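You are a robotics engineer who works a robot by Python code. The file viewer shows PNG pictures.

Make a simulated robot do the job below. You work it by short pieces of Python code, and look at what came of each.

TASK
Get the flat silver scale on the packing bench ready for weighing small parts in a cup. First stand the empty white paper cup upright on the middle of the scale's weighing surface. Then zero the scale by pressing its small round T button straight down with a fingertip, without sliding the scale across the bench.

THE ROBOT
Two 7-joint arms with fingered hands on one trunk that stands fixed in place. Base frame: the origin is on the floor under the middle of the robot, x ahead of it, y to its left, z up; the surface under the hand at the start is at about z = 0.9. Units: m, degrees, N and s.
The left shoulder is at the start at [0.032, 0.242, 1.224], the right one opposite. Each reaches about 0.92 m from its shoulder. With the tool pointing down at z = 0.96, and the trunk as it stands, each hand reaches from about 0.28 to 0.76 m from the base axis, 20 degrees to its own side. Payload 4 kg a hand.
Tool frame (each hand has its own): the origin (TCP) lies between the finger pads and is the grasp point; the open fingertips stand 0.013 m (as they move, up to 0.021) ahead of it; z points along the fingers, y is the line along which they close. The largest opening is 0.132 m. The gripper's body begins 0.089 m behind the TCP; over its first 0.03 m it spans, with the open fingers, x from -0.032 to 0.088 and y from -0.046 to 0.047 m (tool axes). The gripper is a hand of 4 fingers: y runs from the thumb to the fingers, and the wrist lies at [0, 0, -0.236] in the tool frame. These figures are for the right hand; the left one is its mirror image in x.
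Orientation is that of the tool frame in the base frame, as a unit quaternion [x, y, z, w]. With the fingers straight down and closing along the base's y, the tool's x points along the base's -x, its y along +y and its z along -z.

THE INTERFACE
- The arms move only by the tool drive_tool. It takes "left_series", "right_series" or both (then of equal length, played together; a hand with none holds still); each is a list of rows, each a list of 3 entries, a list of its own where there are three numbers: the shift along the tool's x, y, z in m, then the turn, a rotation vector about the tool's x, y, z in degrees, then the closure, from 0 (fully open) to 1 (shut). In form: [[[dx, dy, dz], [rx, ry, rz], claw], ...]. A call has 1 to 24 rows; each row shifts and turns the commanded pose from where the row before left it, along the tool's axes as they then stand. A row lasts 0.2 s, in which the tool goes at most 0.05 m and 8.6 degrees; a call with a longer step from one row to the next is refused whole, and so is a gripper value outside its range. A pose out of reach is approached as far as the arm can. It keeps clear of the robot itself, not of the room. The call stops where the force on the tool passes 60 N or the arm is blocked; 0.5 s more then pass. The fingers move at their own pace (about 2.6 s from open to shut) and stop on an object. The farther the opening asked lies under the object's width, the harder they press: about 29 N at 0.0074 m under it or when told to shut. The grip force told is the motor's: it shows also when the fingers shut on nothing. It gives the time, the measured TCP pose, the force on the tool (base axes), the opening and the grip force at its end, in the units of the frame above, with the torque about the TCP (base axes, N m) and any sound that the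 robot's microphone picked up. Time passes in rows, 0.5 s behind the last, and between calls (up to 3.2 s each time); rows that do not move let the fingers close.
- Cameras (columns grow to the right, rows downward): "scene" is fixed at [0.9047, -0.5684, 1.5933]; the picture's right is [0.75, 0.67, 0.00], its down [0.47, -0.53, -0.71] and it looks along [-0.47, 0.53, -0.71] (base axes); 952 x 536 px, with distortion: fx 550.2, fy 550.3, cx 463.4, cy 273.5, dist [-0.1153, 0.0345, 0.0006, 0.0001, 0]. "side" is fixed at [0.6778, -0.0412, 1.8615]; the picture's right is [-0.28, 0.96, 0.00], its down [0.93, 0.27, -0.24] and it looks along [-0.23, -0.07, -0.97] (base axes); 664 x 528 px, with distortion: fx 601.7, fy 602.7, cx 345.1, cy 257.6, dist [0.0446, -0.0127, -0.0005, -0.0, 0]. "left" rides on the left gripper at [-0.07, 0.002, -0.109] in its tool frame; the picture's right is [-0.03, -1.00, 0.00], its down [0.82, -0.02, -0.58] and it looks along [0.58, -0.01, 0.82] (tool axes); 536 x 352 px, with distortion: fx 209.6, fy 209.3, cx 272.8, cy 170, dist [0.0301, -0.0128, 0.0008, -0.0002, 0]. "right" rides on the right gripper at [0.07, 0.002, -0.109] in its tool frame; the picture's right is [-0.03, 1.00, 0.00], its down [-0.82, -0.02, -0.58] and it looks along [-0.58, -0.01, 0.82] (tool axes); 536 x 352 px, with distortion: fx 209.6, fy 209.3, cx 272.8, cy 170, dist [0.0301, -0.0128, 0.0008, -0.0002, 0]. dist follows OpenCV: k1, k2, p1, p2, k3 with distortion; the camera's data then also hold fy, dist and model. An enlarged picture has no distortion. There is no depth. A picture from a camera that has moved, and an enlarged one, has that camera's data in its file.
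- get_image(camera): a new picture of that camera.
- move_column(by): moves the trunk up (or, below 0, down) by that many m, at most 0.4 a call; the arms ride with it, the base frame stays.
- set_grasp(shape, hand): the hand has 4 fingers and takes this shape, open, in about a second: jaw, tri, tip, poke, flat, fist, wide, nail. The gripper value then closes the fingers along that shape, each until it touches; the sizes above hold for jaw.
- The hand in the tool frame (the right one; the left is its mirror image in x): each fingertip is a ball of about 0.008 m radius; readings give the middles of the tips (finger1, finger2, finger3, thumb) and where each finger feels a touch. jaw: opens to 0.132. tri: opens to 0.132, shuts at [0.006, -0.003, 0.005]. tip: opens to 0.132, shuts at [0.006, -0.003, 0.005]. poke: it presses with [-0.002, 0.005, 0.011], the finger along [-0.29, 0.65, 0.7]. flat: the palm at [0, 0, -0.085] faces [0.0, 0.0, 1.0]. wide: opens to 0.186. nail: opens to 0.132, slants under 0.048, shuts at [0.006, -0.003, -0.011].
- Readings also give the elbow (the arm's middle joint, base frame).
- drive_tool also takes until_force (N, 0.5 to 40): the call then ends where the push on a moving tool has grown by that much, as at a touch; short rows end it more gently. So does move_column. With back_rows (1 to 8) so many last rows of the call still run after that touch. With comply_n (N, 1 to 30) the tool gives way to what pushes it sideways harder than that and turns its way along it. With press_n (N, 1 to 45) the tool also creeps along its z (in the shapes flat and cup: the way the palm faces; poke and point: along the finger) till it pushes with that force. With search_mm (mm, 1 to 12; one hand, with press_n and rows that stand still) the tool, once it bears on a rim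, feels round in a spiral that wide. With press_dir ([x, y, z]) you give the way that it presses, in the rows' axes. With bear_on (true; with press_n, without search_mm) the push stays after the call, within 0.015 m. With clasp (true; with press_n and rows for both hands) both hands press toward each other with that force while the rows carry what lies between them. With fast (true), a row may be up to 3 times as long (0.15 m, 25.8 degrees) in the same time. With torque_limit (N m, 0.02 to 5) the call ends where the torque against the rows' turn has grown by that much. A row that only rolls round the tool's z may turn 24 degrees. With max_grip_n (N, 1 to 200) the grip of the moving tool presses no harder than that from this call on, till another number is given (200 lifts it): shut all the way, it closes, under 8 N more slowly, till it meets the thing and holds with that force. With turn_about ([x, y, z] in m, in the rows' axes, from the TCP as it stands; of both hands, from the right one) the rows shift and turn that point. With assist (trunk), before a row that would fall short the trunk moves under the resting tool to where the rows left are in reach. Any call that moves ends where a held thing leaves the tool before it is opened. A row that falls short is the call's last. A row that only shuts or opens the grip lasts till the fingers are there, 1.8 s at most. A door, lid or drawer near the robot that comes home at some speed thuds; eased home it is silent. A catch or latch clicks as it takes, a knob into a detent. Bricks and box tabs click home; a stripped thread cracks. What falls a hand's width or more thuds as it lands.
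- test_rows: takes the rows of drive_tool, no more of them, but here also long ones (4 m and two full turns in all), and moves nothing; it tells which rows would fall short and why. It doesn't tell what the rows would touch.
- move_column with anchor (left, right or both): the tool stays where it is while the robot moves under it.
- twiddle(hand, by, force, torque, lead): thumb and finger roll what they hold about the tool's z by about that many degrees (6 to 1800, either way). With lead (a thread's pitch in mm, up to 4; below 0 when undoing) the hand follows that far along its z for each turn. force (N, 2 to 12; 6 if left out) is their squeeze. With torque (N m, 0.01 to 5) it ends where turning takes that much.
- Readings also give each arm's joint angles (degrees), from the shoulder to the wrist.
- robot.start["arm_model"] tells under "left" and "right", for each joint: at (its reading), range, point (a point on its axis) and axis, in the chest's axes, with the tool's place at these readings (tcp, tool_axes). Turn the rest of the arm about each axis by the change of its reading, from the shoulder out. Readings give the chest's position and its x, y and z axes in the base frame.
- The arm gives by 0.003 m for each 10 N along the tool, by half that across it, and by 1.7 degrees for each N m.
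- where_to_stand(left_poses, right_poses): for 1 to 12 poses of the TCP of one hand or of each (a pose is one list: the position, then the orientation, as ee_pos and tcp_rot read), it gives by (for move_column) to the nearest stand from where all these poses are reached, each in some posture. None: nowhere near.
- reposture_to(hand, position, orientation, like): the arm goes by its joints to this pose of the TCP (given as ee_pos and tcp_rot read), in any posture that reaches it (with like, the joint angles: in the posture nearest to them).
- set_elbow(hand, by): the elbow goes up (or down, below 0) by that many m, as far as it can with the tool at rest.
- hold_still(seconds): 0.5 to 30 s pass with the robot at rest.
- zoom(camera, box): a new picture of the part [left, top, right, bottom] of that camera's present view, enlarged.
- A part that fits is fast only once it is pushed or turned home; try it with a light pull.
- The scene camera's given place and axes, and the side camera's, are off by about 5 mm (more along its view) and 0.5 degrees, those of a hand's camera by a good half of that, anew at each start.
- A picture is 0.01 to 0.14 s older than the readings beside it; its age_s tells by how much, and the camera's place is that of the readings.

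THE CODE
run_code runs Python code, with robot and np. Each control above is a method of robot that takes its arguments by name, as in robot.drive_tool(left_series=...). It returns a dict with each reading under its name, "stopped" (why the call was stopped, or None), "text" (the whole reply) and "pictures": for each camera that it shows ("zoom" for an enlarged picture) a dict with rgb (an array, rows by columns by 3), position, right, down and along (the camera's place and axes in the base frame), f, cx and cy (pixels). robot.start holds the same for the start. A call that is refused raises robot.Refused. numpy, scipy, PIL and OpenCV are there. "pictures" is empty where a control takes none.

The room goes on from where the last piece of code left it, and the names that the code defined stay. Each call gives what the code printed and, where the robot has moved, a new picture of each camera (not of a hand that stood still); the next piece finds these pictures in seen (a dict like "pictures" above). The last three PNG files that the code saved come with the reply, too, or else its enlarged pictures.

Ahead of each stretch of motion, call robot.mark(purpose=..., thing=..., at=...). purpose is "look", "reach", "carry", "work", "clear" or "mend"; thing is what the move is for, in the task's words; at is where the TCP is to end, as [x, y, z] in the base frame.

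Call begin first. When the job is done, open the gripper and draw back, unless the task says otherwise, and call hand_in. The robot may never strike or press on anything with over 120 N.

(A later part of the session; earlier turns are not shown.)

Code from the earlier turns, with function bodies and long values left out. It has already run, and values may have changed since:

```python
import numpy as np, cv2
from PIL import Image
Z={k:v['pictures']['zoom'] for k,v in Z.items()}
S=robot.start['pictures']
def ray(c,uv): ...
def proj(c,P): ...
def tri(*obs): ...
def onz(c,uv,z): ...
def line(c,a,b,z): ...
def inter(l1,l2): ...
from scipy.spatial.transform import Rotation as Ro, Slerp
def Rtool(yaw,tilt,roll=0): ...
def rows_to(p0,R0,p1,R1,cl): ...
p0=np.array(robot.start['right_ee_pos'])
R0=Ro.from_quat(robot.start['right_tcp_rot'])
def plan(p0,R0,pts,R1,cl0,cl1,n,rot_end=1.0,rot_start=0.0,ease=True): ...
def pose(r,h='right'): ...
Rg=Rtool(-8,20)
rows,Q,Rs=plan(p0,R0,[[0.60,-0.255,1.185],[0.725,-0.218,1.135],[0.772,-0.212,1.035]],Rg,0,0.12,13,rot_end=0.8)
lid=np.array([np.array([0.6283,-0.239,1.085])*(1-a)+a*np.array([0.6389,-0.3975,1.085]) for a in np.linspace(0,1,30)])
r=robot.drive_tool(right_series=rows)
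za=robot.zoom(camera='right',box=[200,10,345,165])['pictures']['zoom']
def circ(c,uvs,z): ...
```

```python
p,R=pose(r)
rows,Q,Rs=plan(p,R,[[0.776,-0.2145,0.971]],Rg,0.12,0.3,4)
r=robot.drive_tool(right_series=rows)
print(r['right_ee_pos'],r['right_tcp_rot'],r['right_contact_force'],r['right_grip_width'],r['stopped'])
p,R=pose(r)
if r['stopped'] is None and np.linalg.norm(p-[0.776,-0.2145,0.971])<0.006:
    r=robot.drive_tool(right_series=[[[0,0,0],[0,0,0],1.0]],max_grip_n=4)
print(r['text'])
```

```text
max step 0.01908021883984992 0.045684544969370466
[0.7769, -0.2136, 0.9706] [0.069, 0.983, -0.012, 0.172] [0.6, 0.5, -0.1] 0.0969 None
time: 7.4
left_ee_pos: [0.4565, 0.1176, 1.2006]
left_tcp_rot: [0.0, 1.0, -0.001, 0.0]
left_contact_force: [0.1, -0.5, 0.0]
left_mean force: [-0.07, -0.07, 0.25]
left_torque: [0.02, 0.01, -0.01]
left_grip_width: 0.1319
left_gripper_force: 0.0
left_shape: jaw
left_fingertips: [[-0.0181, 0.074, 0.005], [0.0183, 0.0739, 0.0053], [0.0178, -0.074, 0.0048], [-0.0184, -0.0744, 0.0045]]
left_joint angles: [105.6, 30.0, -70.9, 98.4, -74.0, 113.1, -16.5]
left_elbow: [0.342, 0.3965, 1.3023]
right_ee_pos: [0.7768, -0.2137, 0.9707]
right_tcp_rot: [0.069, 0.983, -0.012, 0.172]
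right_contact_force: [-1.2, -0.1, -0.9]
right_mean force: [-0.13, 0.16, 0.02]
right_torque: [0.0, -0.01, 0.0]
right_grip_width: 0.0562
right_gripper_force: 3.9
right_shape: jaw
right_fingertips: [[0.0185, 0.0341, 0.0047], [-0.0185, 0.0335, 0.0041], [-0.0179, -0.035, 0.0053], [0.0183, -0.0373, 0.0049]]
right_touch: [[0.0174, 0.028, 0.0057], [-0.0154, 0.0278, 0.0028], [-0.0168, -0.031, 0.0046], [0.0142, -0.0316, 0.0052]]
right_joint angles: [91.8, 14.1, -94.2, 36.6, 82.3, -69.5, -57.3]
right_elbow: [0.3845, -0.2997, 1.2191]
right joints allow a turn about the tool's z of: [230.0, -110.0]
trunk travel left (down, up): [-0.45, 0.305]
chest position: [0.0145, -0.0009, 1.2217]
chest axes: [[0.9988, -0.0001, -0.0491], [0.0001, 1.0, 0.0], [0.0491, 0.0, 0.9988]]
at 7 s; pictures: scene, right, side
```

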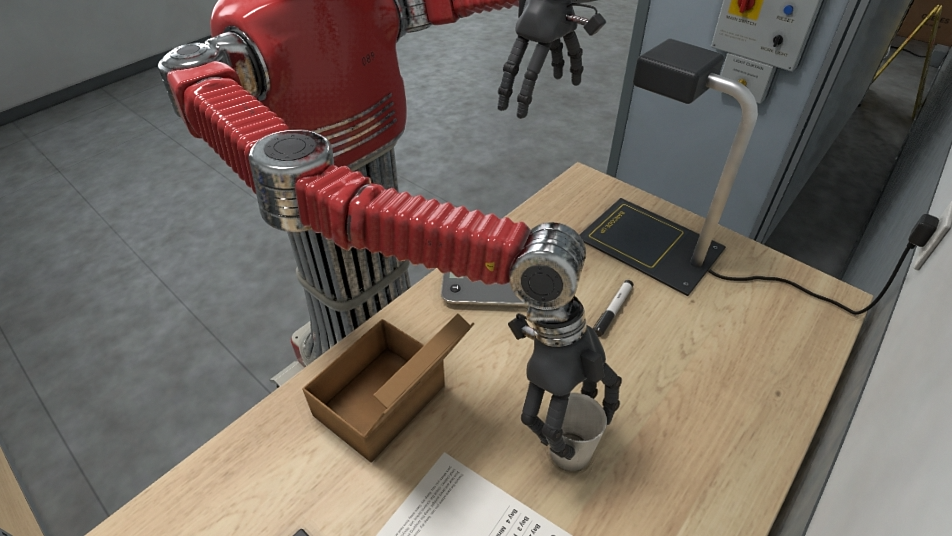

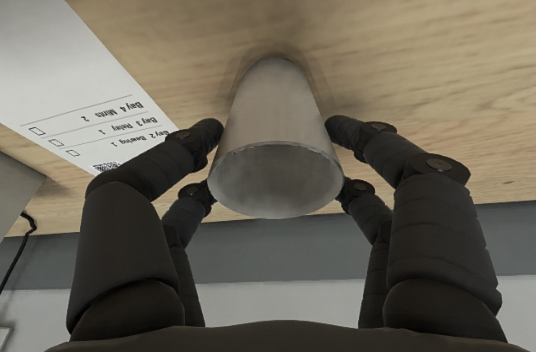

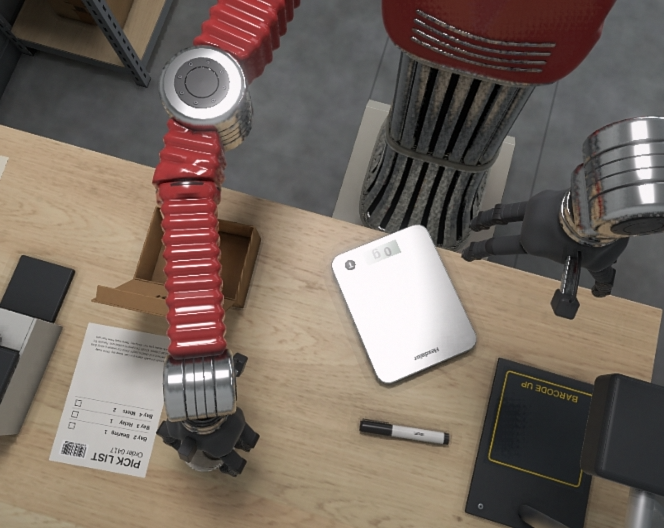

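```python
zb=robot.zoom(camera='right',box=[180,40,370,235])['pictures']['zoom']
pg,Rgm=pose(r)
Rp=Rtool(55,20)
off=Rgm.inv().apply(np.r_[0.777,-0.2145,0.9]-pg); print('cup base in tool',off)
tgt=np.array([0.502,0.005,0.917])
pp=tgt-Rp.apply(off);print(pp)
rows,Q,Rs=plan(pg,Rgm,[[0.775,-0.208,1.005],[0.74,-0.15,1.035],[0.62,-0.045,1.04],pp+[0,0,0.028]],Rp,1,1,16,rot_start=0.15)
for q,R in zip(Q,Rs):
    pts=q+R.apply([[0.085,0,-0.105],[0.018,-0.06,-0.03],[0,0,-0.236],off])
    print(q,[round(float(np.linalg.norm(lid-p,axis=1).min()),3) for p in pts],'wrist',pts[2],'to left finger',round(float(np.linalg.norm(pts[2][:2]-[0.46,0.044])),3))
print(robot.test_rows(right_series=rows)['text'])
```

```text
cup base in tool [ 0.0237 -0.0008  0.0666]
[0.5011 0.005  0.9877]
max step 0.03230979896553857 5.775011931155446
[ 0.7768 -0.2137  0.9707] [0.07, 0.144, 0.133, 0.239] wrist [ 0.6974 -0.2025  1.1927] to left finger 0.342
[ 0.7764 -0.2124  0.9875] [0.061, 0.134, 0.147, 0.226] wrist [ 0.6971 -0.2012  1.2095] to left finger 0.341
[ 0.7751 -0.2083  1.0042] [0.058, 0.124, 0.162, 0.213] wrist [ 0.6958 -0.1972  1.2262] to left finger 0.337
[ 0.7696 -0.197   1.0172] [0.064, 0.114, 0.174, 0.202] wrist [ 0.6903 -0.1858  1.2391] to left finger 0.325
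[ 0.7566 -0.1745  1.0288] [0.075, 0.103, 0.186, 0.192] wrist [ 0.6766 -0.1688  1.2507] to left finger 0.304
[ 0.7401 -0.1501  1.035 ] [0.089, 0.095, 0.195, 0.187] wrist [ 0.6599 -0.1516  1.2569] to left finger 0.28
[ 0.722  -0.1287  1.0367] [0.102, 0.091, 0.201, 0.187] wrist [ 0.6422 -0.1378  1.2586] to left finger 0.257
[ 0.7004 -0.1066  1.0381] [0.118, 0.093, 0.21, 0.191] wrist [ 0.6219 -0.1236  1.26  ] to left finger 0.233
[ 0.6763 -0.085   1.0391] [0.136, 0.1, 0.22, 0.199] wrist [ 0.5999 -0.1099  1.261 ] to left finger 0.208
[ 0.651  -0.0653  1.0397] [0.154, 0.113, 0.232, 0.21] wrist [ 0.5774 -0.0977  1.2616] to left finger 0.184
[ 0.6257 -0.0484  1.04  ] [0.171, 0.127, 0.244, 0.223] wrist [ 0.5556 -0.0879  1.2618] to left finger 0.163
[ 0.6011 -0.0345  1.039 ] [0.186, 0.143, 0.254, 0.237] wrist [ 0.535  -0.0806  1.2608] to left finger 0.145
[ 0.577  -0.0226  1.0354] [0.201, 0.159, 0.264, 0.252] wrist [ 0.5153 -0.0743  1.2572] to left finger 0.131
[ 0.5541 -0.0126  1.0304] [0.214, 0.175, 0.272, 0.269] wrist [ 0.4968 -0.0693  1.2522] to left finger 0.119
[ 0.5333 -0.0048  1.0249] [0.226, 0.191, 0.28, 0.284] wrist [ 0.4802 -0.0655  1.2467] to left finger 0.111
[0.5154 0.001  1.0198] [0.236, 0.204, 0.286, 0.298] wrist [ 0.466  -0.0628  1.2416] to left finger 0.107
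[0.5011 0.005  1.0157] [0.244, 0.215, 0.292, 0.308] wrist [ 0.4548 -0.0611  1.2375] to left finger 0.105
every row is in reach
right fingertips at the last pose, as now bent (base frame): [[0.464, 0.011, 1.004], [0.485, 0.038, 1.017], [0.541, -0.001, 1.017], [0.523, -0.029, 1.005]]
at 7 s; pictures: scene, side, 042_zoom.png
```

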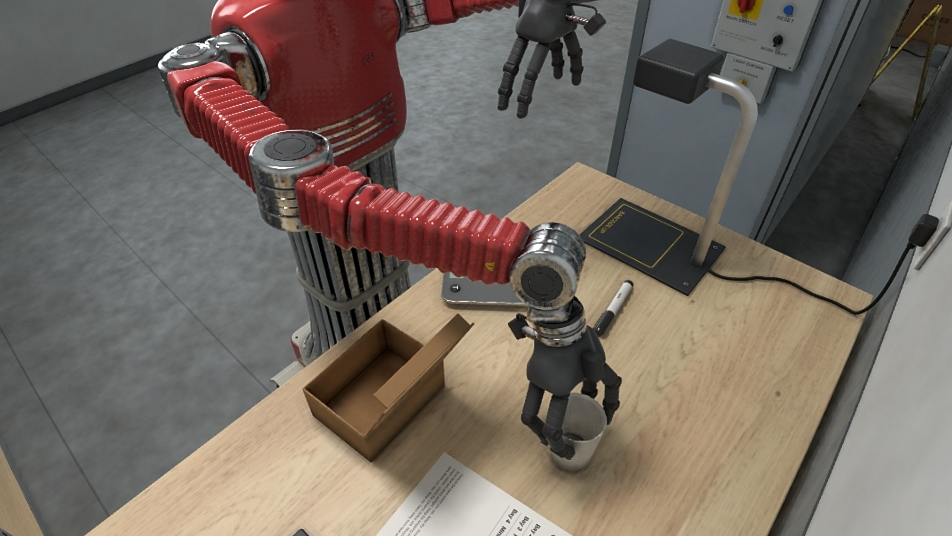

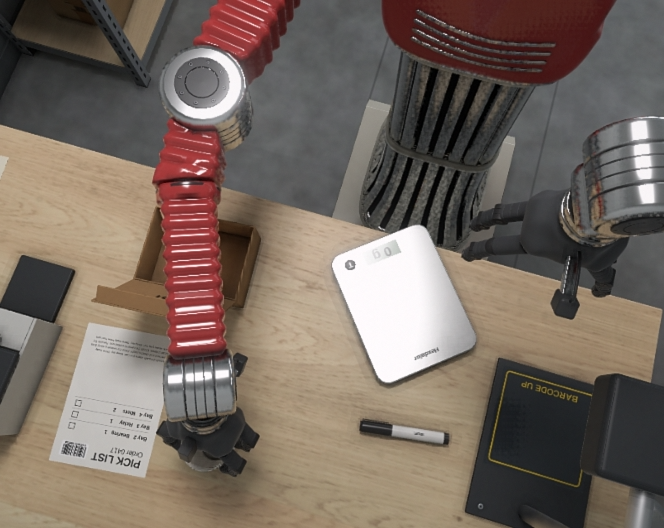

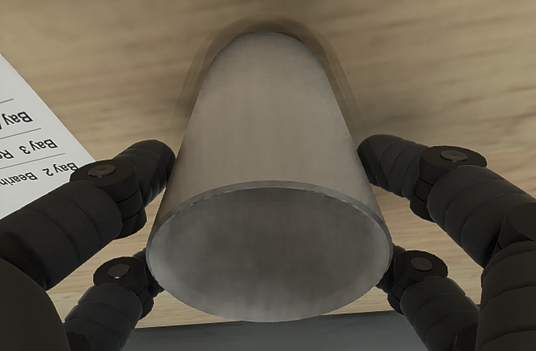

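```python
print(circ(zb,[(146,253),(268,181),(393,250),(268,322)],0.992),circ(zb,[(268,32),(230,45),(305,45),(210,70),(325,70)],0.9))
robot.mark(purpose='carry',thing='white paper cup',at=[float(a) for a in pp])
r=robot.drive_tool(right_series=rows,max_grip_n=4)
print(r['text'])
zc=robot.zoom(camera='right',box=[180,40,370,235])['pictures']['zoom']
zd=robot.zoom(camera='scene',box=[425,170,595,325])['pictures']['zoom']
```

```text
(array([ 0.78  , -0.2132]), 0.04, array([-0.002 ,  0.0024, -0.002 ,  0.0014])) (array([ 0.7788, -0.2127]), 0.027, array([ 0.0003, -0.0002, -0.0003,  0.    ,  0.0001]))
time: 11.1
left_ee_pos: [0.4573, 0.1177, 1.2]
left_tcp_rot: [0.0, 1.0, -0.001, 0.0]
left_contact_force: [-0.2, -0.7, -0.5]
left_torque: [0.03, -0.03, 0.0]
left_grip_width: 0.1319
left_gripper_force: 0.0
left_shape: jaw
left_fingertips: [[-0.0181, 0.074, 0.005], [0.0183, 0.0739, 0.0053], [0.0178, -0.074, 0.0048], [-0.0184, -0.0744, 0.0045]]
left_joint angles: [105.4, 30.0, -71.0, 98.5, -74.2, 112.9, -16.5]
left_elbow: [0.3441, 0.3939, 1.3052]
right_ee_pos: [0.5017, 0.0053, 1.0153]
right_tcp_rot: [-0.455, 0.873, 0.079, 0.157]
right_contact_force: [0.1, 0.6, 0.5]
right_torque: [0.03, 0.01, 0.01]
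right_grip_width: 0.0555
right_gripper_force: 3.4
right_shape: jaw
right_fingertips: [[0.0175, 0.033, 0.0049], [-0.0185, 0.0335, 0.0041], [-0.0179, -0.035, 0.0053], [0.0183, -0.0373, 0.0049]]
right_touch: [[0.0172, 0.0265, 0.0046], [-0.0154, 0.0267, 0.0026], [-0.0173, -0.0297, 0.0044], [0.0149, -0.0309, 0.0057]]
right_joint angles: [95.5, 27.1, -90.7, 106.3, 83.6, -71.5, -64.4]
right_elbow: [0.3601, -0.3787, 1.2387]
right joints allow a turn about the tool's z of: [240.0, -100.0]
trunk travel left (down, up): [-0.45, 0.305]
chest position: [0.0127, -0.0003, 1.2232]
chest axes: [[0.9988, 0.0, -0.0486], [0.0, 1.0, -0.0001], [0.0486, 0.0001, 0.9988]]
at 11 s; pictures: scene, right, side, 046_zoom.png, 047_zoom.png
```

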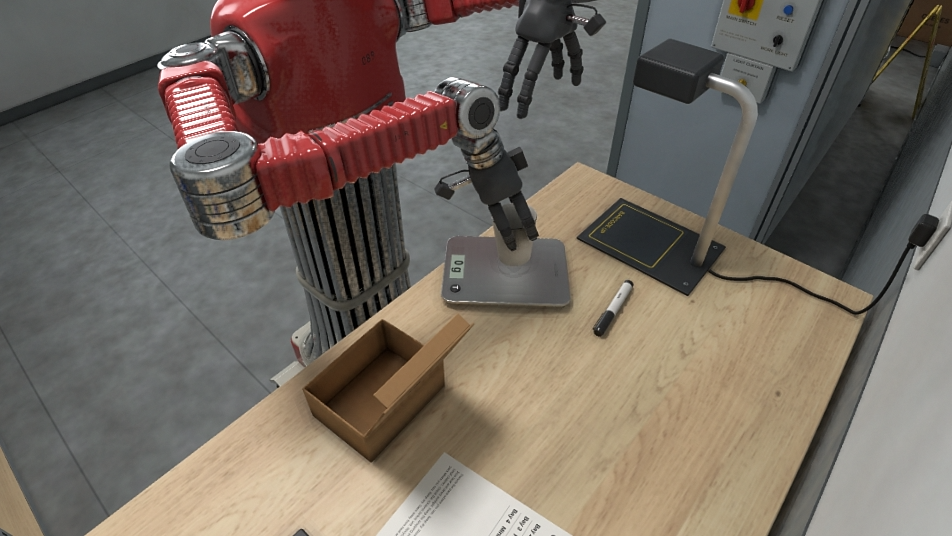

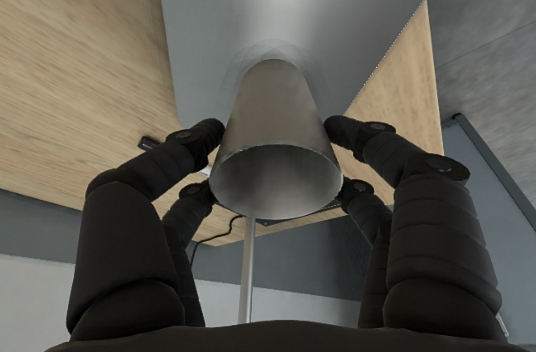

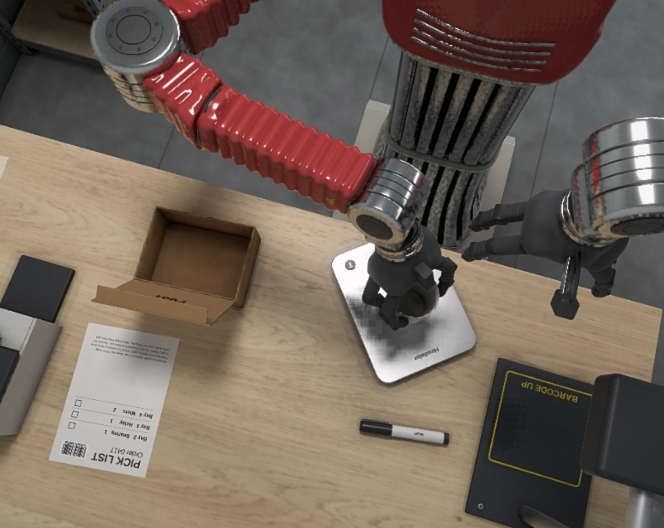

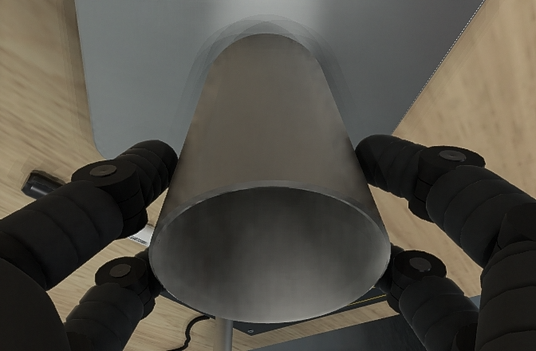

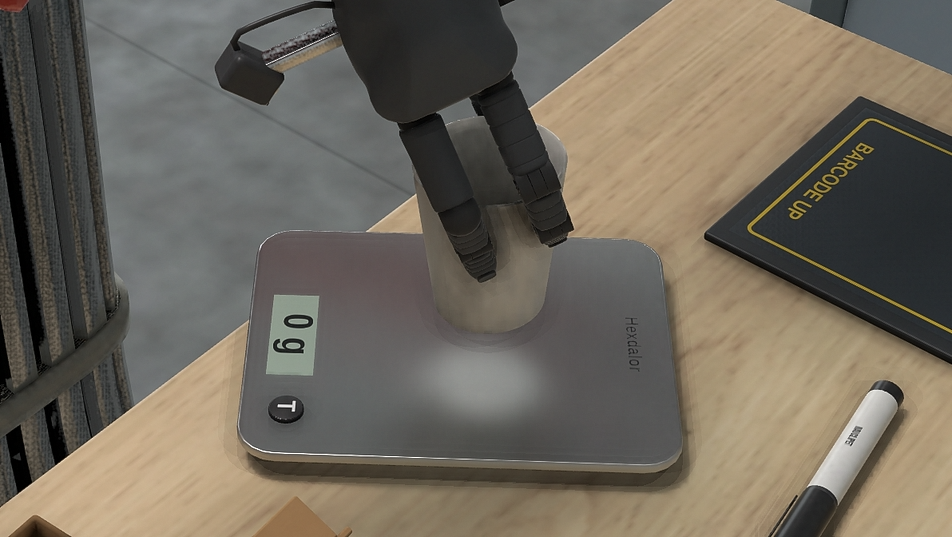

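```python
for z in (0.9446,):
    print('scene base',circ(zd,[(434,295),(450,321),(490,334),(525,325),(544,303)],z))
    print('hand base',circ(zc,[(268,33),(230,46),(305,46),(211,70),(326,71)],z))
ax=np.array([np.cos(np.radians(38.9)),np.sin(np.radians(38.9))]);ay=np.array([-ax[1],ax[0]])
cr=seen['right']
for z in (0.912,0.915,0.918,0.921):
    a=[onz(cr,uv,z)[:2]@ay for uv in [(162,5),(169,60),(175,110)]]
    b=[onz(cr,uv,z)[:2]@ay for uv in [(420,3),(382,58),(345,112)]]
    print(z,np.round(a,4),np.round(b,4),'w',np.mean(b)-np.mean(a),'mid',(np.mean(a)+np.mean(b))/2)
for nm,c in (('side',[0.4933,0.0006]),('scene',[0.4983,-0.0017]),('tcp',[0.5026,0.0053])): print(nm,np.array(c)@ax,np.array(c)@ay)
# box unchanged?
a=S['scene']['rgb'][305:470,295:480].astype(int);b=seen['scene']['rgb'][305:470,295:480].astype(int)
Image.fromarray(np.hstack([a,b]).astype(np.uint8)).resize((1110,495)).save('boxcmp.png')
```

```text
scene base (array([0.5058, 0.0105]), 0.0277, array([-0.0001,  0.    ,  0.0003, -0.0005,  0.0002]))
hand base (array([0.5006, 0.0088]), 0.0269, array([ 0.0003, -0.    , -0.0004, -0.    ,  0.0002]))
0.912 [-0.3967 -0.3975 -0.3989] [-0.2215 -0.2215 -0.2212] w 0.17630469666159324 mid -0.3095371256562683
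0.915 [-0.3957 -0.3965 -0.3979] [-0.2234 -0.2234 -0.2231] w 0.17338574473010993 mid -0.3099813634504166
0.918 [-0.3947 -0.3954 -0.3968] [-0.2253 -0.2253 -0.225 ] w 0.17046679279862653 mid -0.310425601244565
0.921 [-0.3937 -0.3944 -0.3958] [-0.2272 -0.2272 -0.2269] w 0.16754784086714317 mid -0.31086983903871335
side 0.38428412300247583 -0.30930723044930275
scene 0.3867310237125124 -0.3142370049791593
tcp 0.3944732106547197 -0.3114895440873693
at 11 s; pictures: boxcmp.png
```

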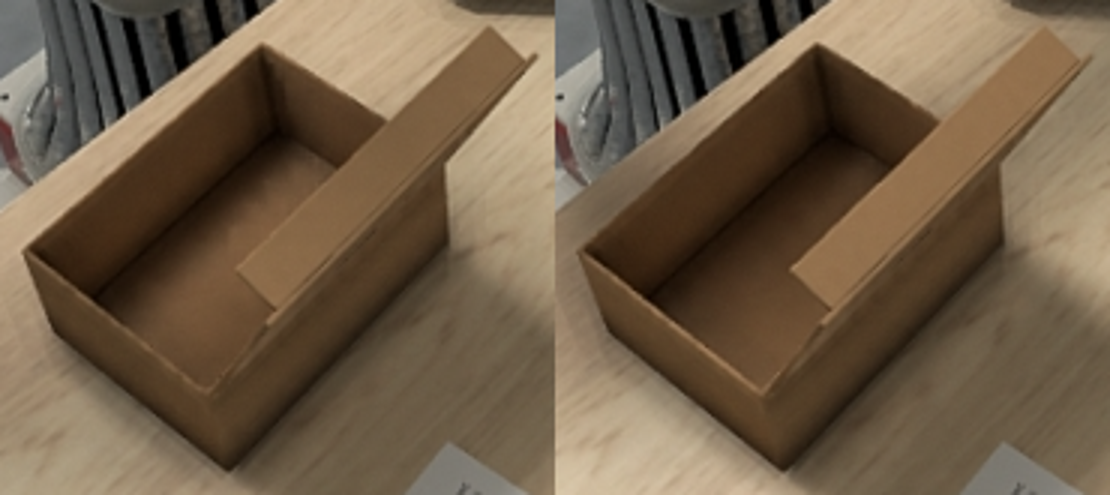

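```python
p,R=pose(r)
def wrows(R,ds,cl): return [[[float(a) for a in R.inv().apply(d)],[0,0,0],cl] for d in ds]
robot.mark(purpose='carry',thing='white paper cup',at=[0.502,0.0,0.99])
ds=[[0,-0.0015,-0.0045]]*3+[[0,-0.0005,-0.003]]+[[0,0,-0.0015]]*10
r=robot.drive_tool(right_series=wrows(R,ds,1.0),until_force=2,max_grip_n=4)
print(r['text'])
zc=robot.zoom(camera='right',box=[180,40,370,235])['pictures']['zoom']
zd=robot.zoom(camera='scene',box=[425,190,595,325])['pictures']['zoom']
```

```text
time: 14.2
left_ee_pos: [0.4568, 0.1177, 1.2001]
left_tcp_rot: [0.0, 1.0, -0.001, 0.0]
left_contact_force: [0.1, 0.2, 0.1]
left_torque: [-0.03, 0.02, -0.01]
left_grip_width: 0.1319
left_gripper_force: 0.1
left_shape: jaw
left_fingertips: [[-0.0181, 0.074, 0.005], [0.0183, 0.0739, 0.0053], [0.0178, -0.074, 0.0048], [-0.0184, -0.0744, 0.0045]]
left_joint angles: [105.6, 30.0, -70.9, 98.4, -74.0, 113.1, -16.4]
left_elbow: [0.3434, 0.3963, 1.3054]
right_ee_pos: [0.4995, 0.0005, 0.9881]
right_tcp_rot: [-0.455, 0.873, 0.079, 0.156]
right_contact_force: [0.4, 0.3, 2.3]
right_torque: [-0.04, 0.01, 0.01]
right_grip_width: 0.0553
right_gripper_force: 3.6
right_shape: jaw
right_fingertips: [[0.0175, 0.033, 0.0049], [-0.0185, 0.0335, 0.0041], [-0.0179, -0.035, 0.0053], [0.0183, -0.0373, 0.0049]]
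right_touch: [[0.016, 0.0271, 0.0052], [-0.0154, 0.0279, 0.0036], [-0.0172, -0.0304, 0.0035], [0.015, -0.0306, 0.0054]]
right_joint angles: [94.1, 27.9, -93.2, 106.9, 81.4, -68.9, -64.2]
right_elbow: [0.3591, -0.3841, 1.2295]
right joints allow a turn about the tool's z of: [240.0, -100.0]
trunk travel left (down, up): [-0.448, 0.307]
chest position: [0.0131, -0.001, 1.2225]
chest axes: [[0.9988, 0.0, -0.049], [0.0, 1.0, 0.0], [0.049, 0.0, 0.9988]]
stopped in row 13 (right hand): the force on the tool changed by as much as was asked; the commanded pose now lies on the row's line, as far along as the tool got
at 14 s; pictures: scene, right, side, 050_zoom.png, 051_zoom.png
```

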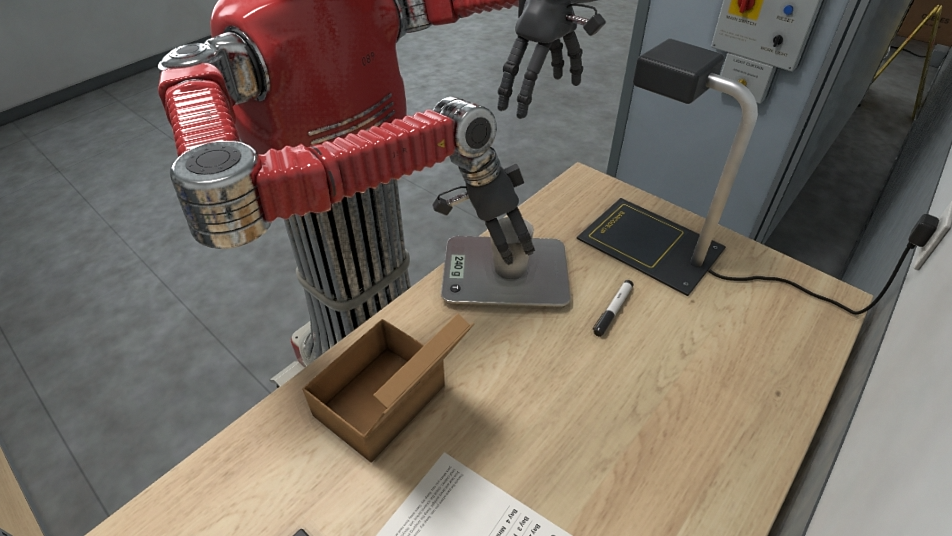

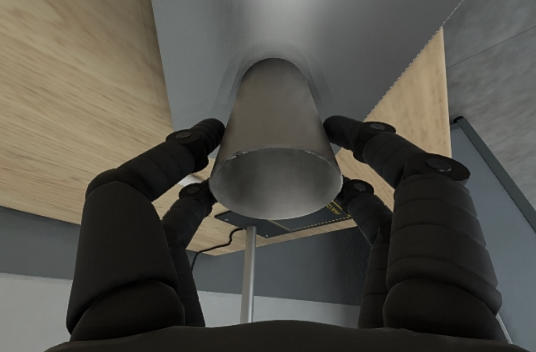

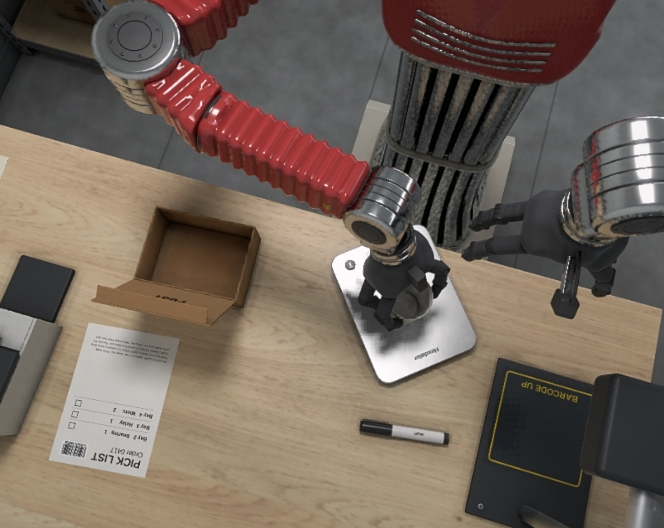

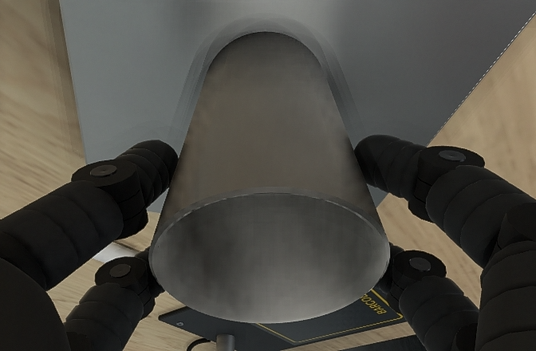

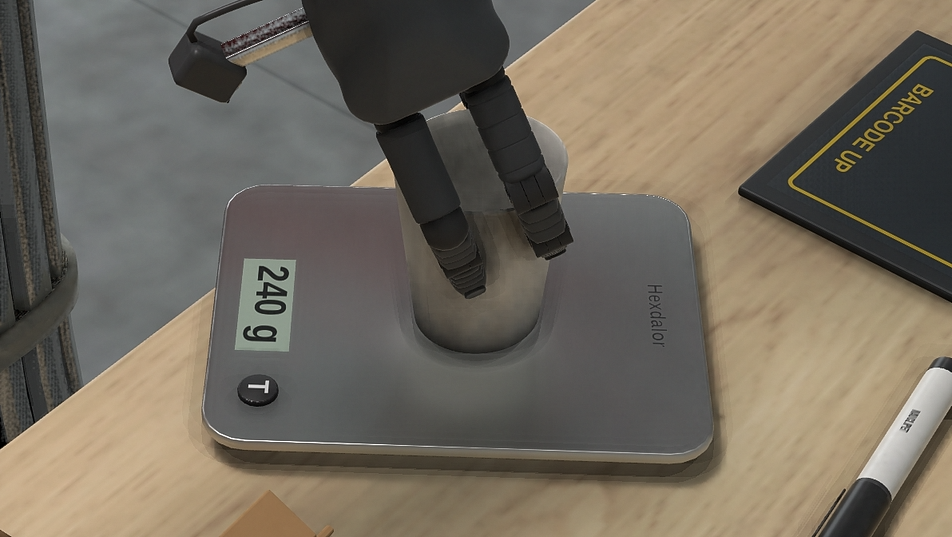

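```python
p,R=pose(r)
d=np.array([-0.29,0.65,0.7]);d/=np.linalg.norm(d)
Rb=Rtool(62,0)*Ro.from_euler('x',18,degrees=True)
print('finger dir',Rb.apply(d),'wrist',np.array([0.461,-0.097,0.995])+Rb.apply([0,0,-0.236]))
rows,Q,Rs=plan(p,R,[[0.490,-0.014,1.025],[0.474,-0.055,1.036],[0.461,-0.097,1.0]],Rb,0.15,0.1,9,rot_start=0.3)
cupc=np.array([0.5,0.001])
for q,Rr in zip(Q,Rs):
    pts=q+Rr.apply([[-0.018,0.064,0.005],[-0.018,-0.064,0.005],[0.018,0.064,0.005],[-0.035,0,-0.085]])
    def dist(a):
        rr=np.linalg.norm(a[:2]-cupc)-0.037;dz=a[2]-1.011
        return round(float(np.hypot(max(rr,0),max(dz,0))),3)
    w=q+Rr.apply([0,0,-0.236])
    print(q,[dist(a) for a in pts],'wrist',w,round(float(np.linalg.norm(w[:2]-[0.438,0.044])),3))
allrows=[[[0,0,0],[0,0,0],0.15]]+rows
print(robot.test_rows(right_series=allrows+rows_to(Q[-1],Rb,[0.461,-0.097,0.93],Rb,0.1))['text'])
```

```text
finger dir [-0.2191  0.4455 -0.8681] wrist [ 0.3966 -0.0628  1.2194]
max step 0.021627590952308064 5.315865687143512
[0.4995 0.0005 0.9881] [0.03, 0.029, 0.029, 0.069] wrist [ 0.4522 -0.0656  1.2097] 0.11
[ 0.4975 -0.0014  1.0003] [0.029, 0.028, 0.03, 0.081] wrist [ 0.4502 -0.0675  1.2219] 0.112
[ 0.4942 -0.0065  1.0149] [0.029, 0.028, 0.032, 0.096] wrist [ 0.4469 -0.0726  1.2365] 0.117
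[ 0.4895 -0.0149  1.0256] [0.031, 0.032, 0.035, 0.106] wrist [ 0.4422 -0.0809  1.2472] 0.125
[ 0.4827 -0.0308  1.0322] [0.031, 0.042, 0.043, 0.112] wrist [ 0.4328 -0.0784  1.2579] 0.122
[ 0.4754 -0.0509  1.0358] [0.034, 0.054, 0.055, 0.115] wrist [ 0.4223 -0.0785  1.2641] 0.123
[ 0.4701 -0.0666  1.0333] [0.039, 0.063, 0.067, 0.111] wrist [ 0.4137 -0.0747  1.2623] 0.121
[ 0.4658 -0.0798  1.0235] [0.048, 0.069, 0.078, 0.101] wrist [ 0.4063 -0.0704  1.2517] 0.119
[ 0.4628 -0.0901  1.0109] [0.056, 0.073, 0.088, 0.088] wrist [ 0.4005 -0.0661  1.2373] 0.116
[ 0.461 -0.097  1.   ] [0.062, 0.077, 0.095, 0.078] wrist [ 0.3966 -0.0628  1.2244] 0.115
every row is in reach
right fingertips at the last pose, as now bent (base frame): [[0.428, -0.1, 0.916], [0.445, -0.068, 0.915], [0.503, -0.099, 0.937], [0.487, -0.131, 0.937]]
at 14 s; pictures: scene, side
```

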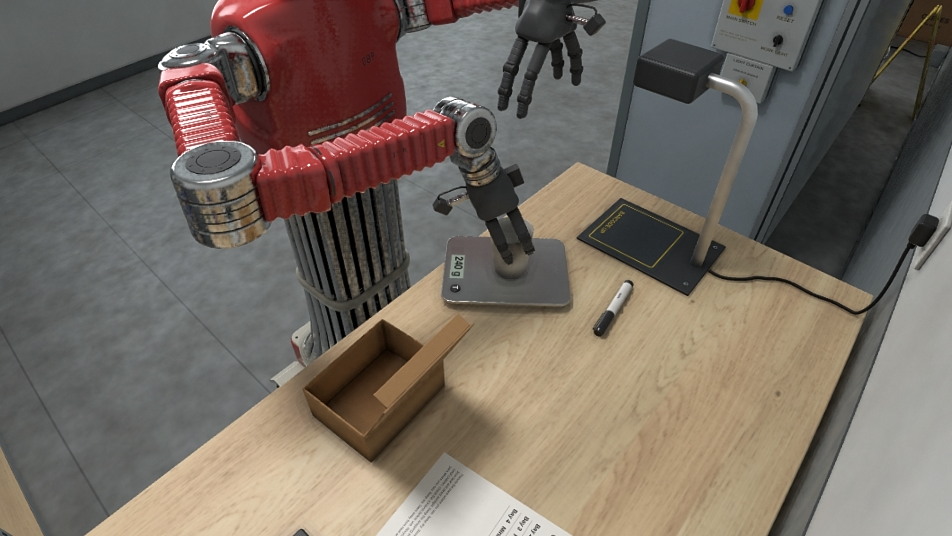

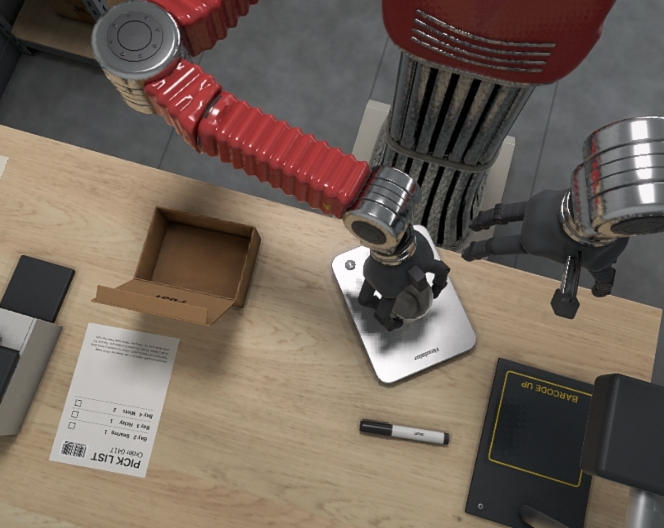

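```python
robot.mark(purpose='clear',thing='white paper cup',at=[0.461,-0.097,1.0])
r=robot.drive_tool(right_series=allrows)
print(r['right_ee_pos'],r['right_grip_width'],r['stopped'])
if r['stopped'] is None:
    robot.mark(purpose='reach',thing='T button',at=[0.461,-0.097,0.935])
    r=robot.set_grasp(shape='poke',hand='right')
print(r['text'])
ze=robot.zoom(camera='right',box=[150,0,400,200])['pictures']['zoom']
zf=robot.zoom(camera='scene',box=[400,170,595,325])['pictures']['zoom']
zg=robot.zoom(camera='side',box=[290,180,490,390])['pictures']['zoom']
```

```text
[0.4618, -0.098, 1.0003] 0.1173 None
time: 20.1
left_ee_pos: [0.4569, 0.1177, 1.2001]
left_tcp_rot: [0.0, 1.0, -0.001, 0.0]
left_contact_force: [-0.1, -0.8, 0.8]
left_torque: [0.0, -0.01, 0.0]
left_grip_width: 0.1319
left_gripper_force: 0.1
left_shape: jaw
left_fingertips: [[-0.0181, 0.074, 0.005], [0.0183, 0.0739, 0.0053], [0.0178, -0.074, 0.0048], [-0.0184, -0.0744, 0.0045]]
left_joint angles: [105.4, 30.1, -71.0, 98.6, -74.2, 112.9, -16.5]
left_elbow: [0.3421, 0.3923, 1.3043]
right_ee_pos: [0.4614, -0.098, 1.0004]
right_tcp_rot: [-0.51, 0.846, -0.135, 0.081]
right_contact_force: [-0.9, -0.3, -0.1]
right_torque: [-0.02, 0.03, 0.01]
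right_grip_width: 0.0
right_gripper_force: 0.1
right_shape: poke
right_fingertips: [[0.0183, 0.0091, -0.031], [-0.0177, 0.0101, -0.0315], [-0.0182, -0.0106, -0.0324], [0.0003, 0.0038, 0.0058]]
right_joint angles: [102.9, 28.5, -100.6, 117.6, 79.2, -89.1, -62.9]
right_elbow: [0.3509, -0.3854, 1.2726]
trunk travel left (down, up): [-0.448, 0.307]
chest position: [0.0135, -0.0003, 1.2233]
chest axes: [[0.9988, 0.0, -0.0482], [0.0, 1.0, 0.0], [0.0482, 0.0, 0.9988]]
at 20 s; pictures: scene, right, side, 057_zoom.png, 058_zoom.png, 059_zoom.png
```

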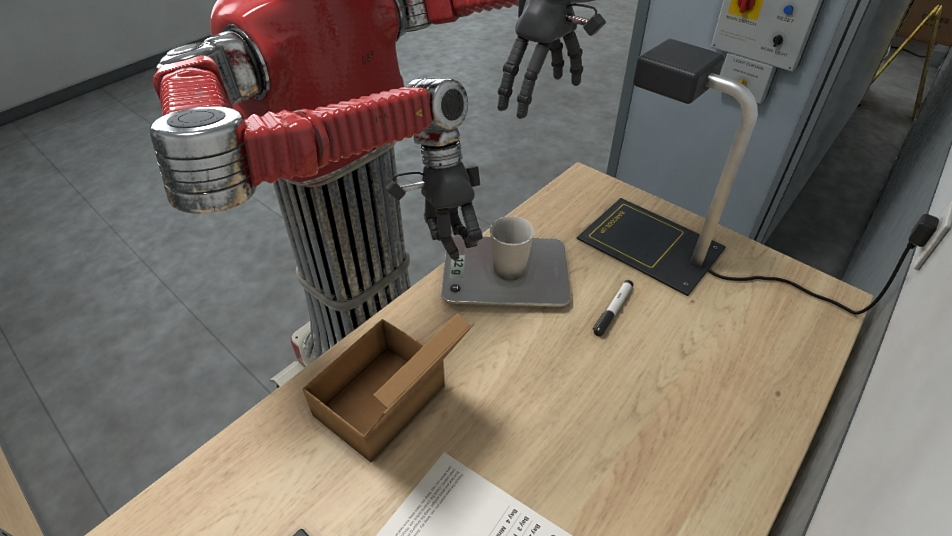

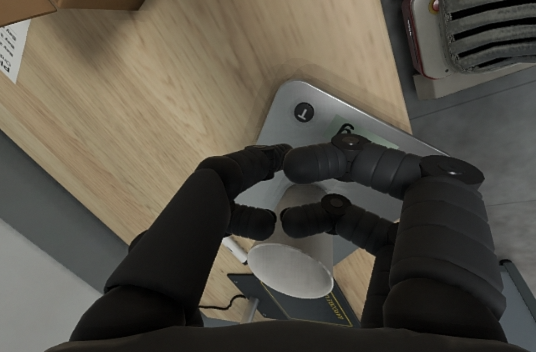

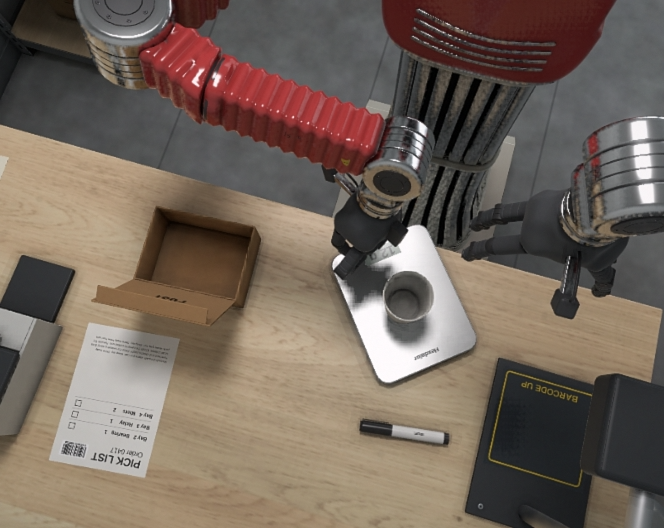

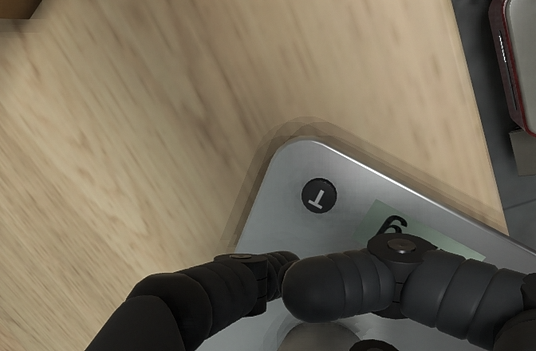

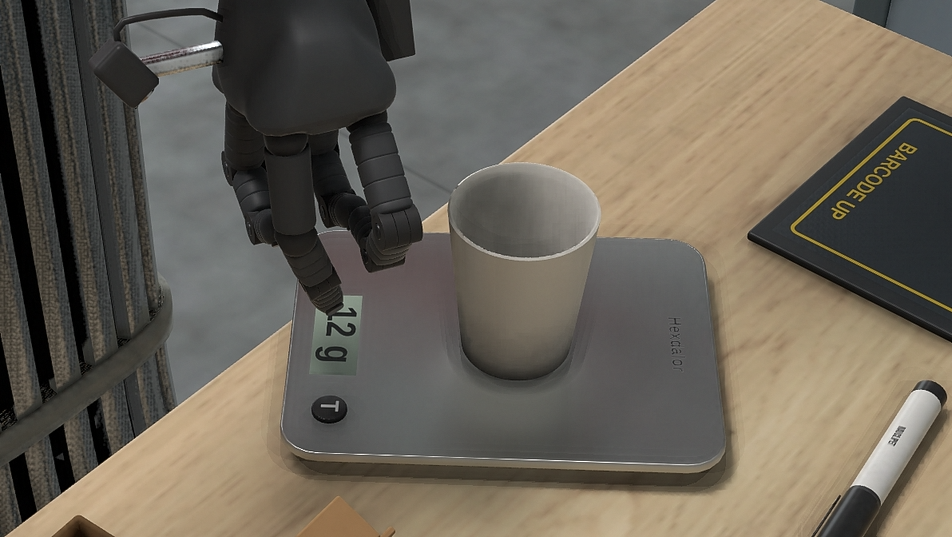

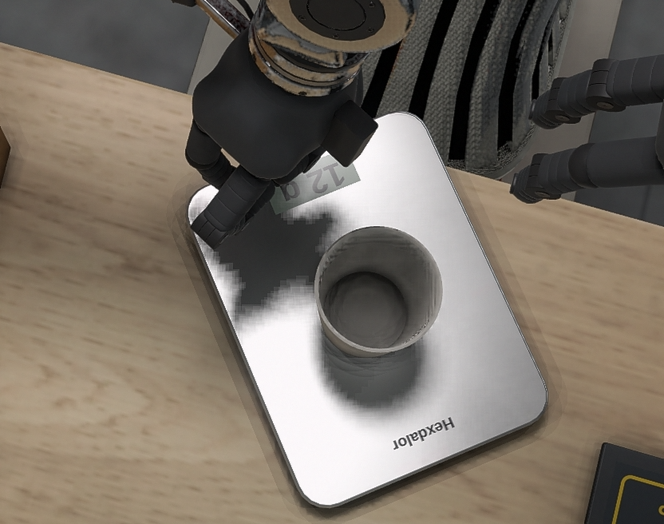

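```python
for z in (0.919,0.922,0.925): print(z,onz(ze,(319.5,195),z),onz(zf,(329,407.5),z),onz(Z['s1'],(172.5,160),z),onz(Z['l6'],(409.5,193),z),onz(S['right'],(397.5,76),z))
print(tri((ze,(319.5,195)),(zf,(329,407.5)),(Z['s1'],(172.5,160)),(Z['l6'],(409.5,193)),(S['right'],(397.5,76))))
print(circ(ze,[(301.5,195),(319,177.5),(337,195),(319,213)],0.922))
p,R=pose(r)
tipl=np.array(r['right_fingertips'][3]);tip=p+R.apply(tipl);print('tip',tip,proj(zf,tip),proj(ze,tip))
im=Image.fromarray(zf['rgb']).crop((270,230,400,440)).resize((650,1050),Image.LANCZOS)
from PIL import ImageDraw
dr=ImageDraw.Draw(im);u,v=(proj(zf,tip)[0]-[270,230])*5;rr=0.008*zf['f']/np.linalg.norm(tip-zf['position'])*5
dr.ellipse([u-rr,v-rr,u+rr,v+rr],outline='red');im.save('tipchk.png')
```

```text
0.919 [ 0.456  -0.0983  0.919 ] [ 0.4655 -0.0975  0.919 ] [ 0.4609 -0.0955  0.919 ] [ 0.459  -0.1019  0.919 ] [ 0.4617 -0.0951  0.919 ]
0.922 [ 0.455 -0.099  0.922] [ 0.4674 -0.0996  0.922 ] [ 0.4616 -0.0954  0.922 ] [ 0.4595 -0.1002  0.922 ] [ 0.4611 -0.0968  0.922 ]
0.925 [ 0.454  -0.0997  0.925 ] [ 0.4694 -0.1017  0.925 ] [ 0.4623 -0.0952  0.925 ] [ 0.46   -0.0985  0.925 ] [ 0.4604 -0.0984  0.925 ]
(array([ 0.4605, -0.0972,  0.9188]), [0.0043, 0.0042, 0.0017, 0.0044, 0.0022])
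(array([ 0.4554, -0.0987]), 0.009, array([-0.0001,  0.0001, -0.0001,  0.0001]))
tip [ 0.4597 -0.0974  0.9937] [[318.1826 290.9803]] [[270.2824 271.6729]]
at 20 s; pictures: tipchk.png
```

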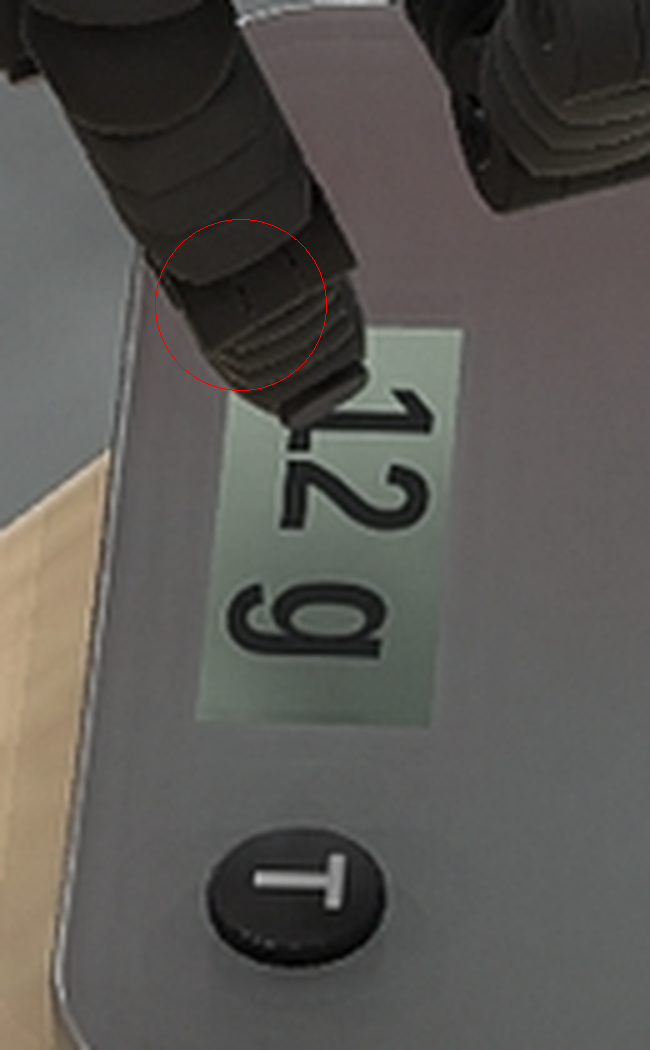

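```python
def overlay(c,P,name,scale=2,rad=0.008):
    im=Image.fromarray(c['rgb']);im=im.point(lambda v:int(255*(v/255)**0.6));im=im.resize((im.width*scale,im.height*scale),Image.LANCZOS);dr=ImageDraw.Draw(im)
    for q in P:
        u,v=(proj(c,q)[0]+0.5)*scale;rr=rad*c['f']/((q-c['position'])@c['along'])*scale
        dr.ellipse([u-rr,v-rr,u+rr,v+rr],outline='red');dr.ellipse([u-1,v-1,u+1,v+1],outline='red')
    im.save(name)
zh=robot.zoom(camera='right',box=[220,90,360,245])['pictures']['zoom']
overlay(zh,p+R.apply(r['right_fingertips']),'o1.png')
overlay(S['right'],p0+R0.apply(robot.start['right_fingertips']),'o2.png')
zi=robot.zoom(camera='scene',box=[420,215,500,300])['pictures']['zoom']
overlay(zi,p+R.apply(r['right_fingertips']),'o3.png',scale=1)
```

```text
at 20 s; pictures: o1.png, o2.png, o3.png
```

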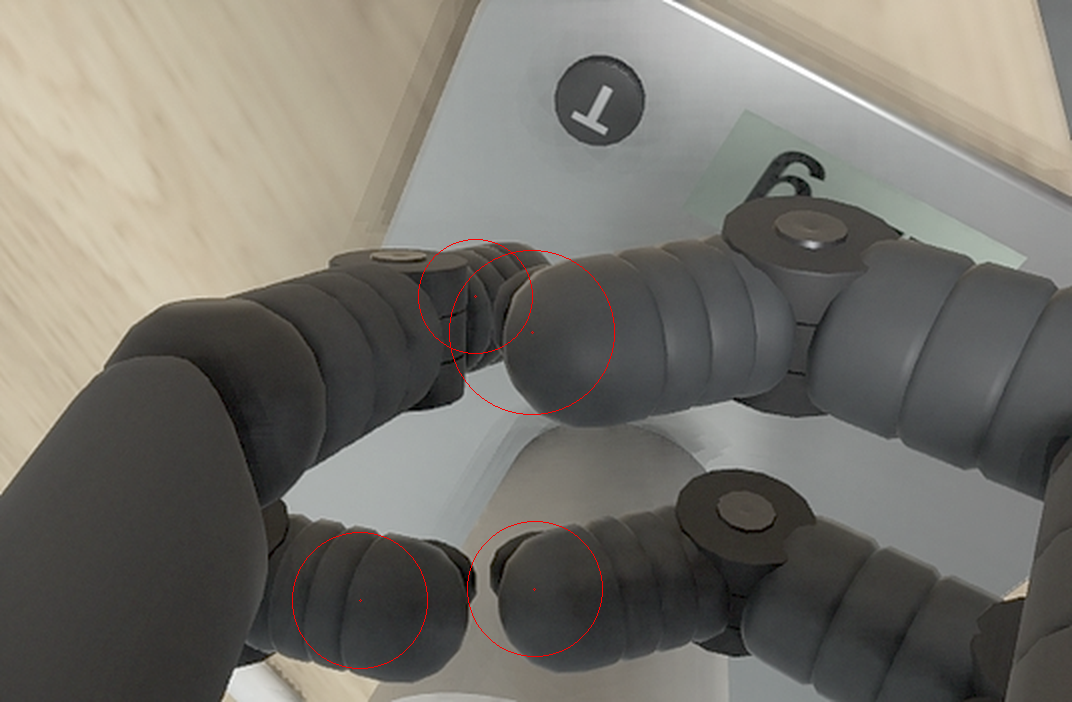

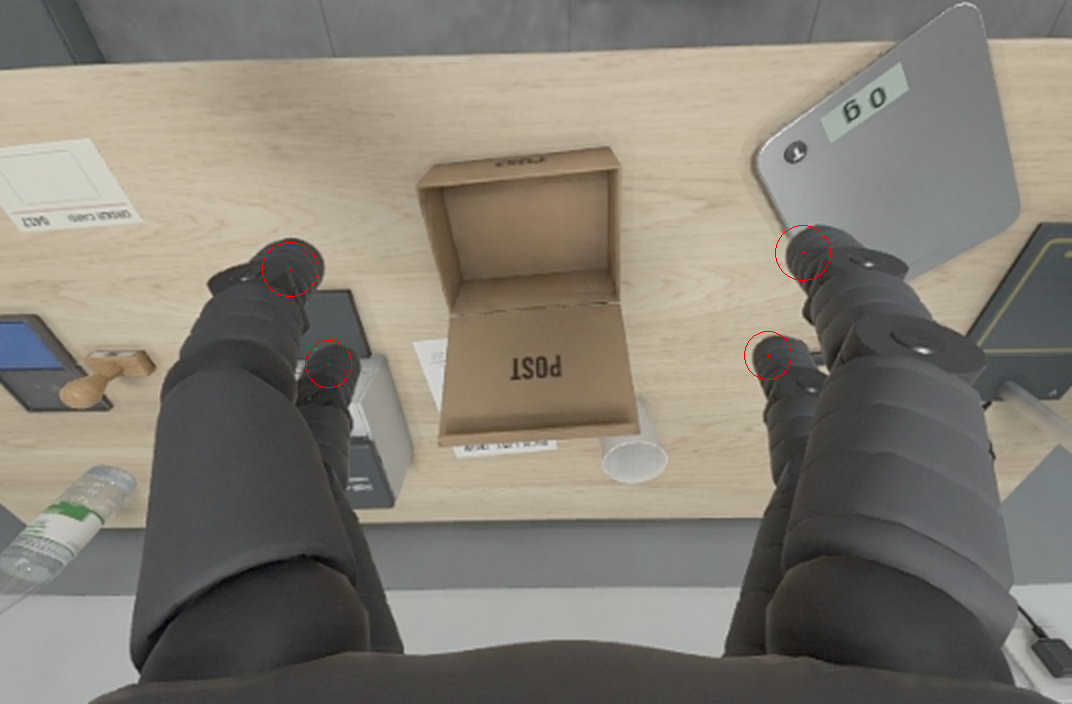

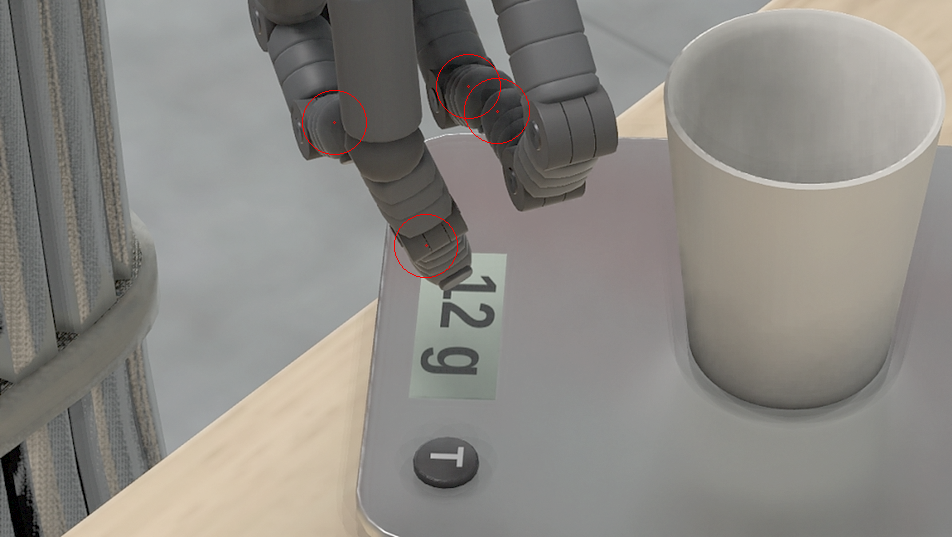

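```python
btn=np.array([0.4603,-0.1000,0.922])
goal=btn+[0,0,0.019]-R.apply(tipl)
robot.mark(purpose='reach',thing='T button',at=[float(a) for a in goal])
rows,Q,Rs=plan(p,R,[goal],R,0,0,4)
r=robot.drive_tool(right_series=rows,max_grip_n=200)
print(r['text'])
p,R=pose(r);tipl=np.array(r['right_fingertips'][3]);print('tip',p+R.apply(tipl))
zh=robot.zoom(camera='right',box=[220,90,360,215])['pictures']['zoom']
zi=robot.zoom(camera='scene',box=[420,235,500,315])['pictures']['zoom']
```

```text
max step 0.015667011405656402 0.0
time: 21.4
left_ee_pos: [0.4569, 0.1177, 1.2002]
left_tcp_rot: [0.0, 1.0, -0.001, 0.0]
left_contact_force: [-0.4, 0.0, -1.4]
left_torque: [-0.02, 0.04, 0.01]
left_grip_width: 0.1319
left_gripper_force: 0.0
left_shape: jaw
left_fingertips: [[-0.0181, 0.074, 0.005], [0.0183, 0.0739, 0.0053], [0.0178, -0.074, 0.0048], [-0.0184, -0.0744, 0.0045]]
left_joint angles: [105.4, 30.1, -71.0, 98.6, -74.2, 112.9, -16.5]
left_elbow: [0.3421, 0.3923, 1.3043]
right_ee_pos: [0.4611, -0.0998, 0.948]
right_tcp_rot: [-0.51, 0.846, -0.135, 0.081]
right_contact_force: [0.5, 0.4, -0.4]
right_torque: [-0.01, 0.01, 0.01]
right_grip_width: 0.0
right_gripper_force: 0.0
right_shape: poke
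right_fingertips: [[0.0188, 0.0108, -0.0333], [-0.0174, 0.0114, -0.0326], [-0.0178, -0.0104, -0.0338], [0.0005, -0.0004, 0.0058]]
right_joint angles: [97.8, 28.2, -104.1, 117.2, 72.5, -86.0, -61.3]
right_elbow: [0.3548, -0.3848, 1.2447]
right joints allow a turn about the tool's z of: [240.0, -110.0]
trunk travel left (down, up): [-0.448, 0.307]
chest position: [0.0135, -0.0003, 1.2233]
chest axes: [[0.9988, 0.0, -0.0481], [0.0, 1.0, 0.0], [0.0481, 0.0, 0.9988]]
tip [ 0.4628 -0.1013  0.9426]
at 21 s; pictures: scene, right, side, 064_zoom.png, 065_zoom.png
```

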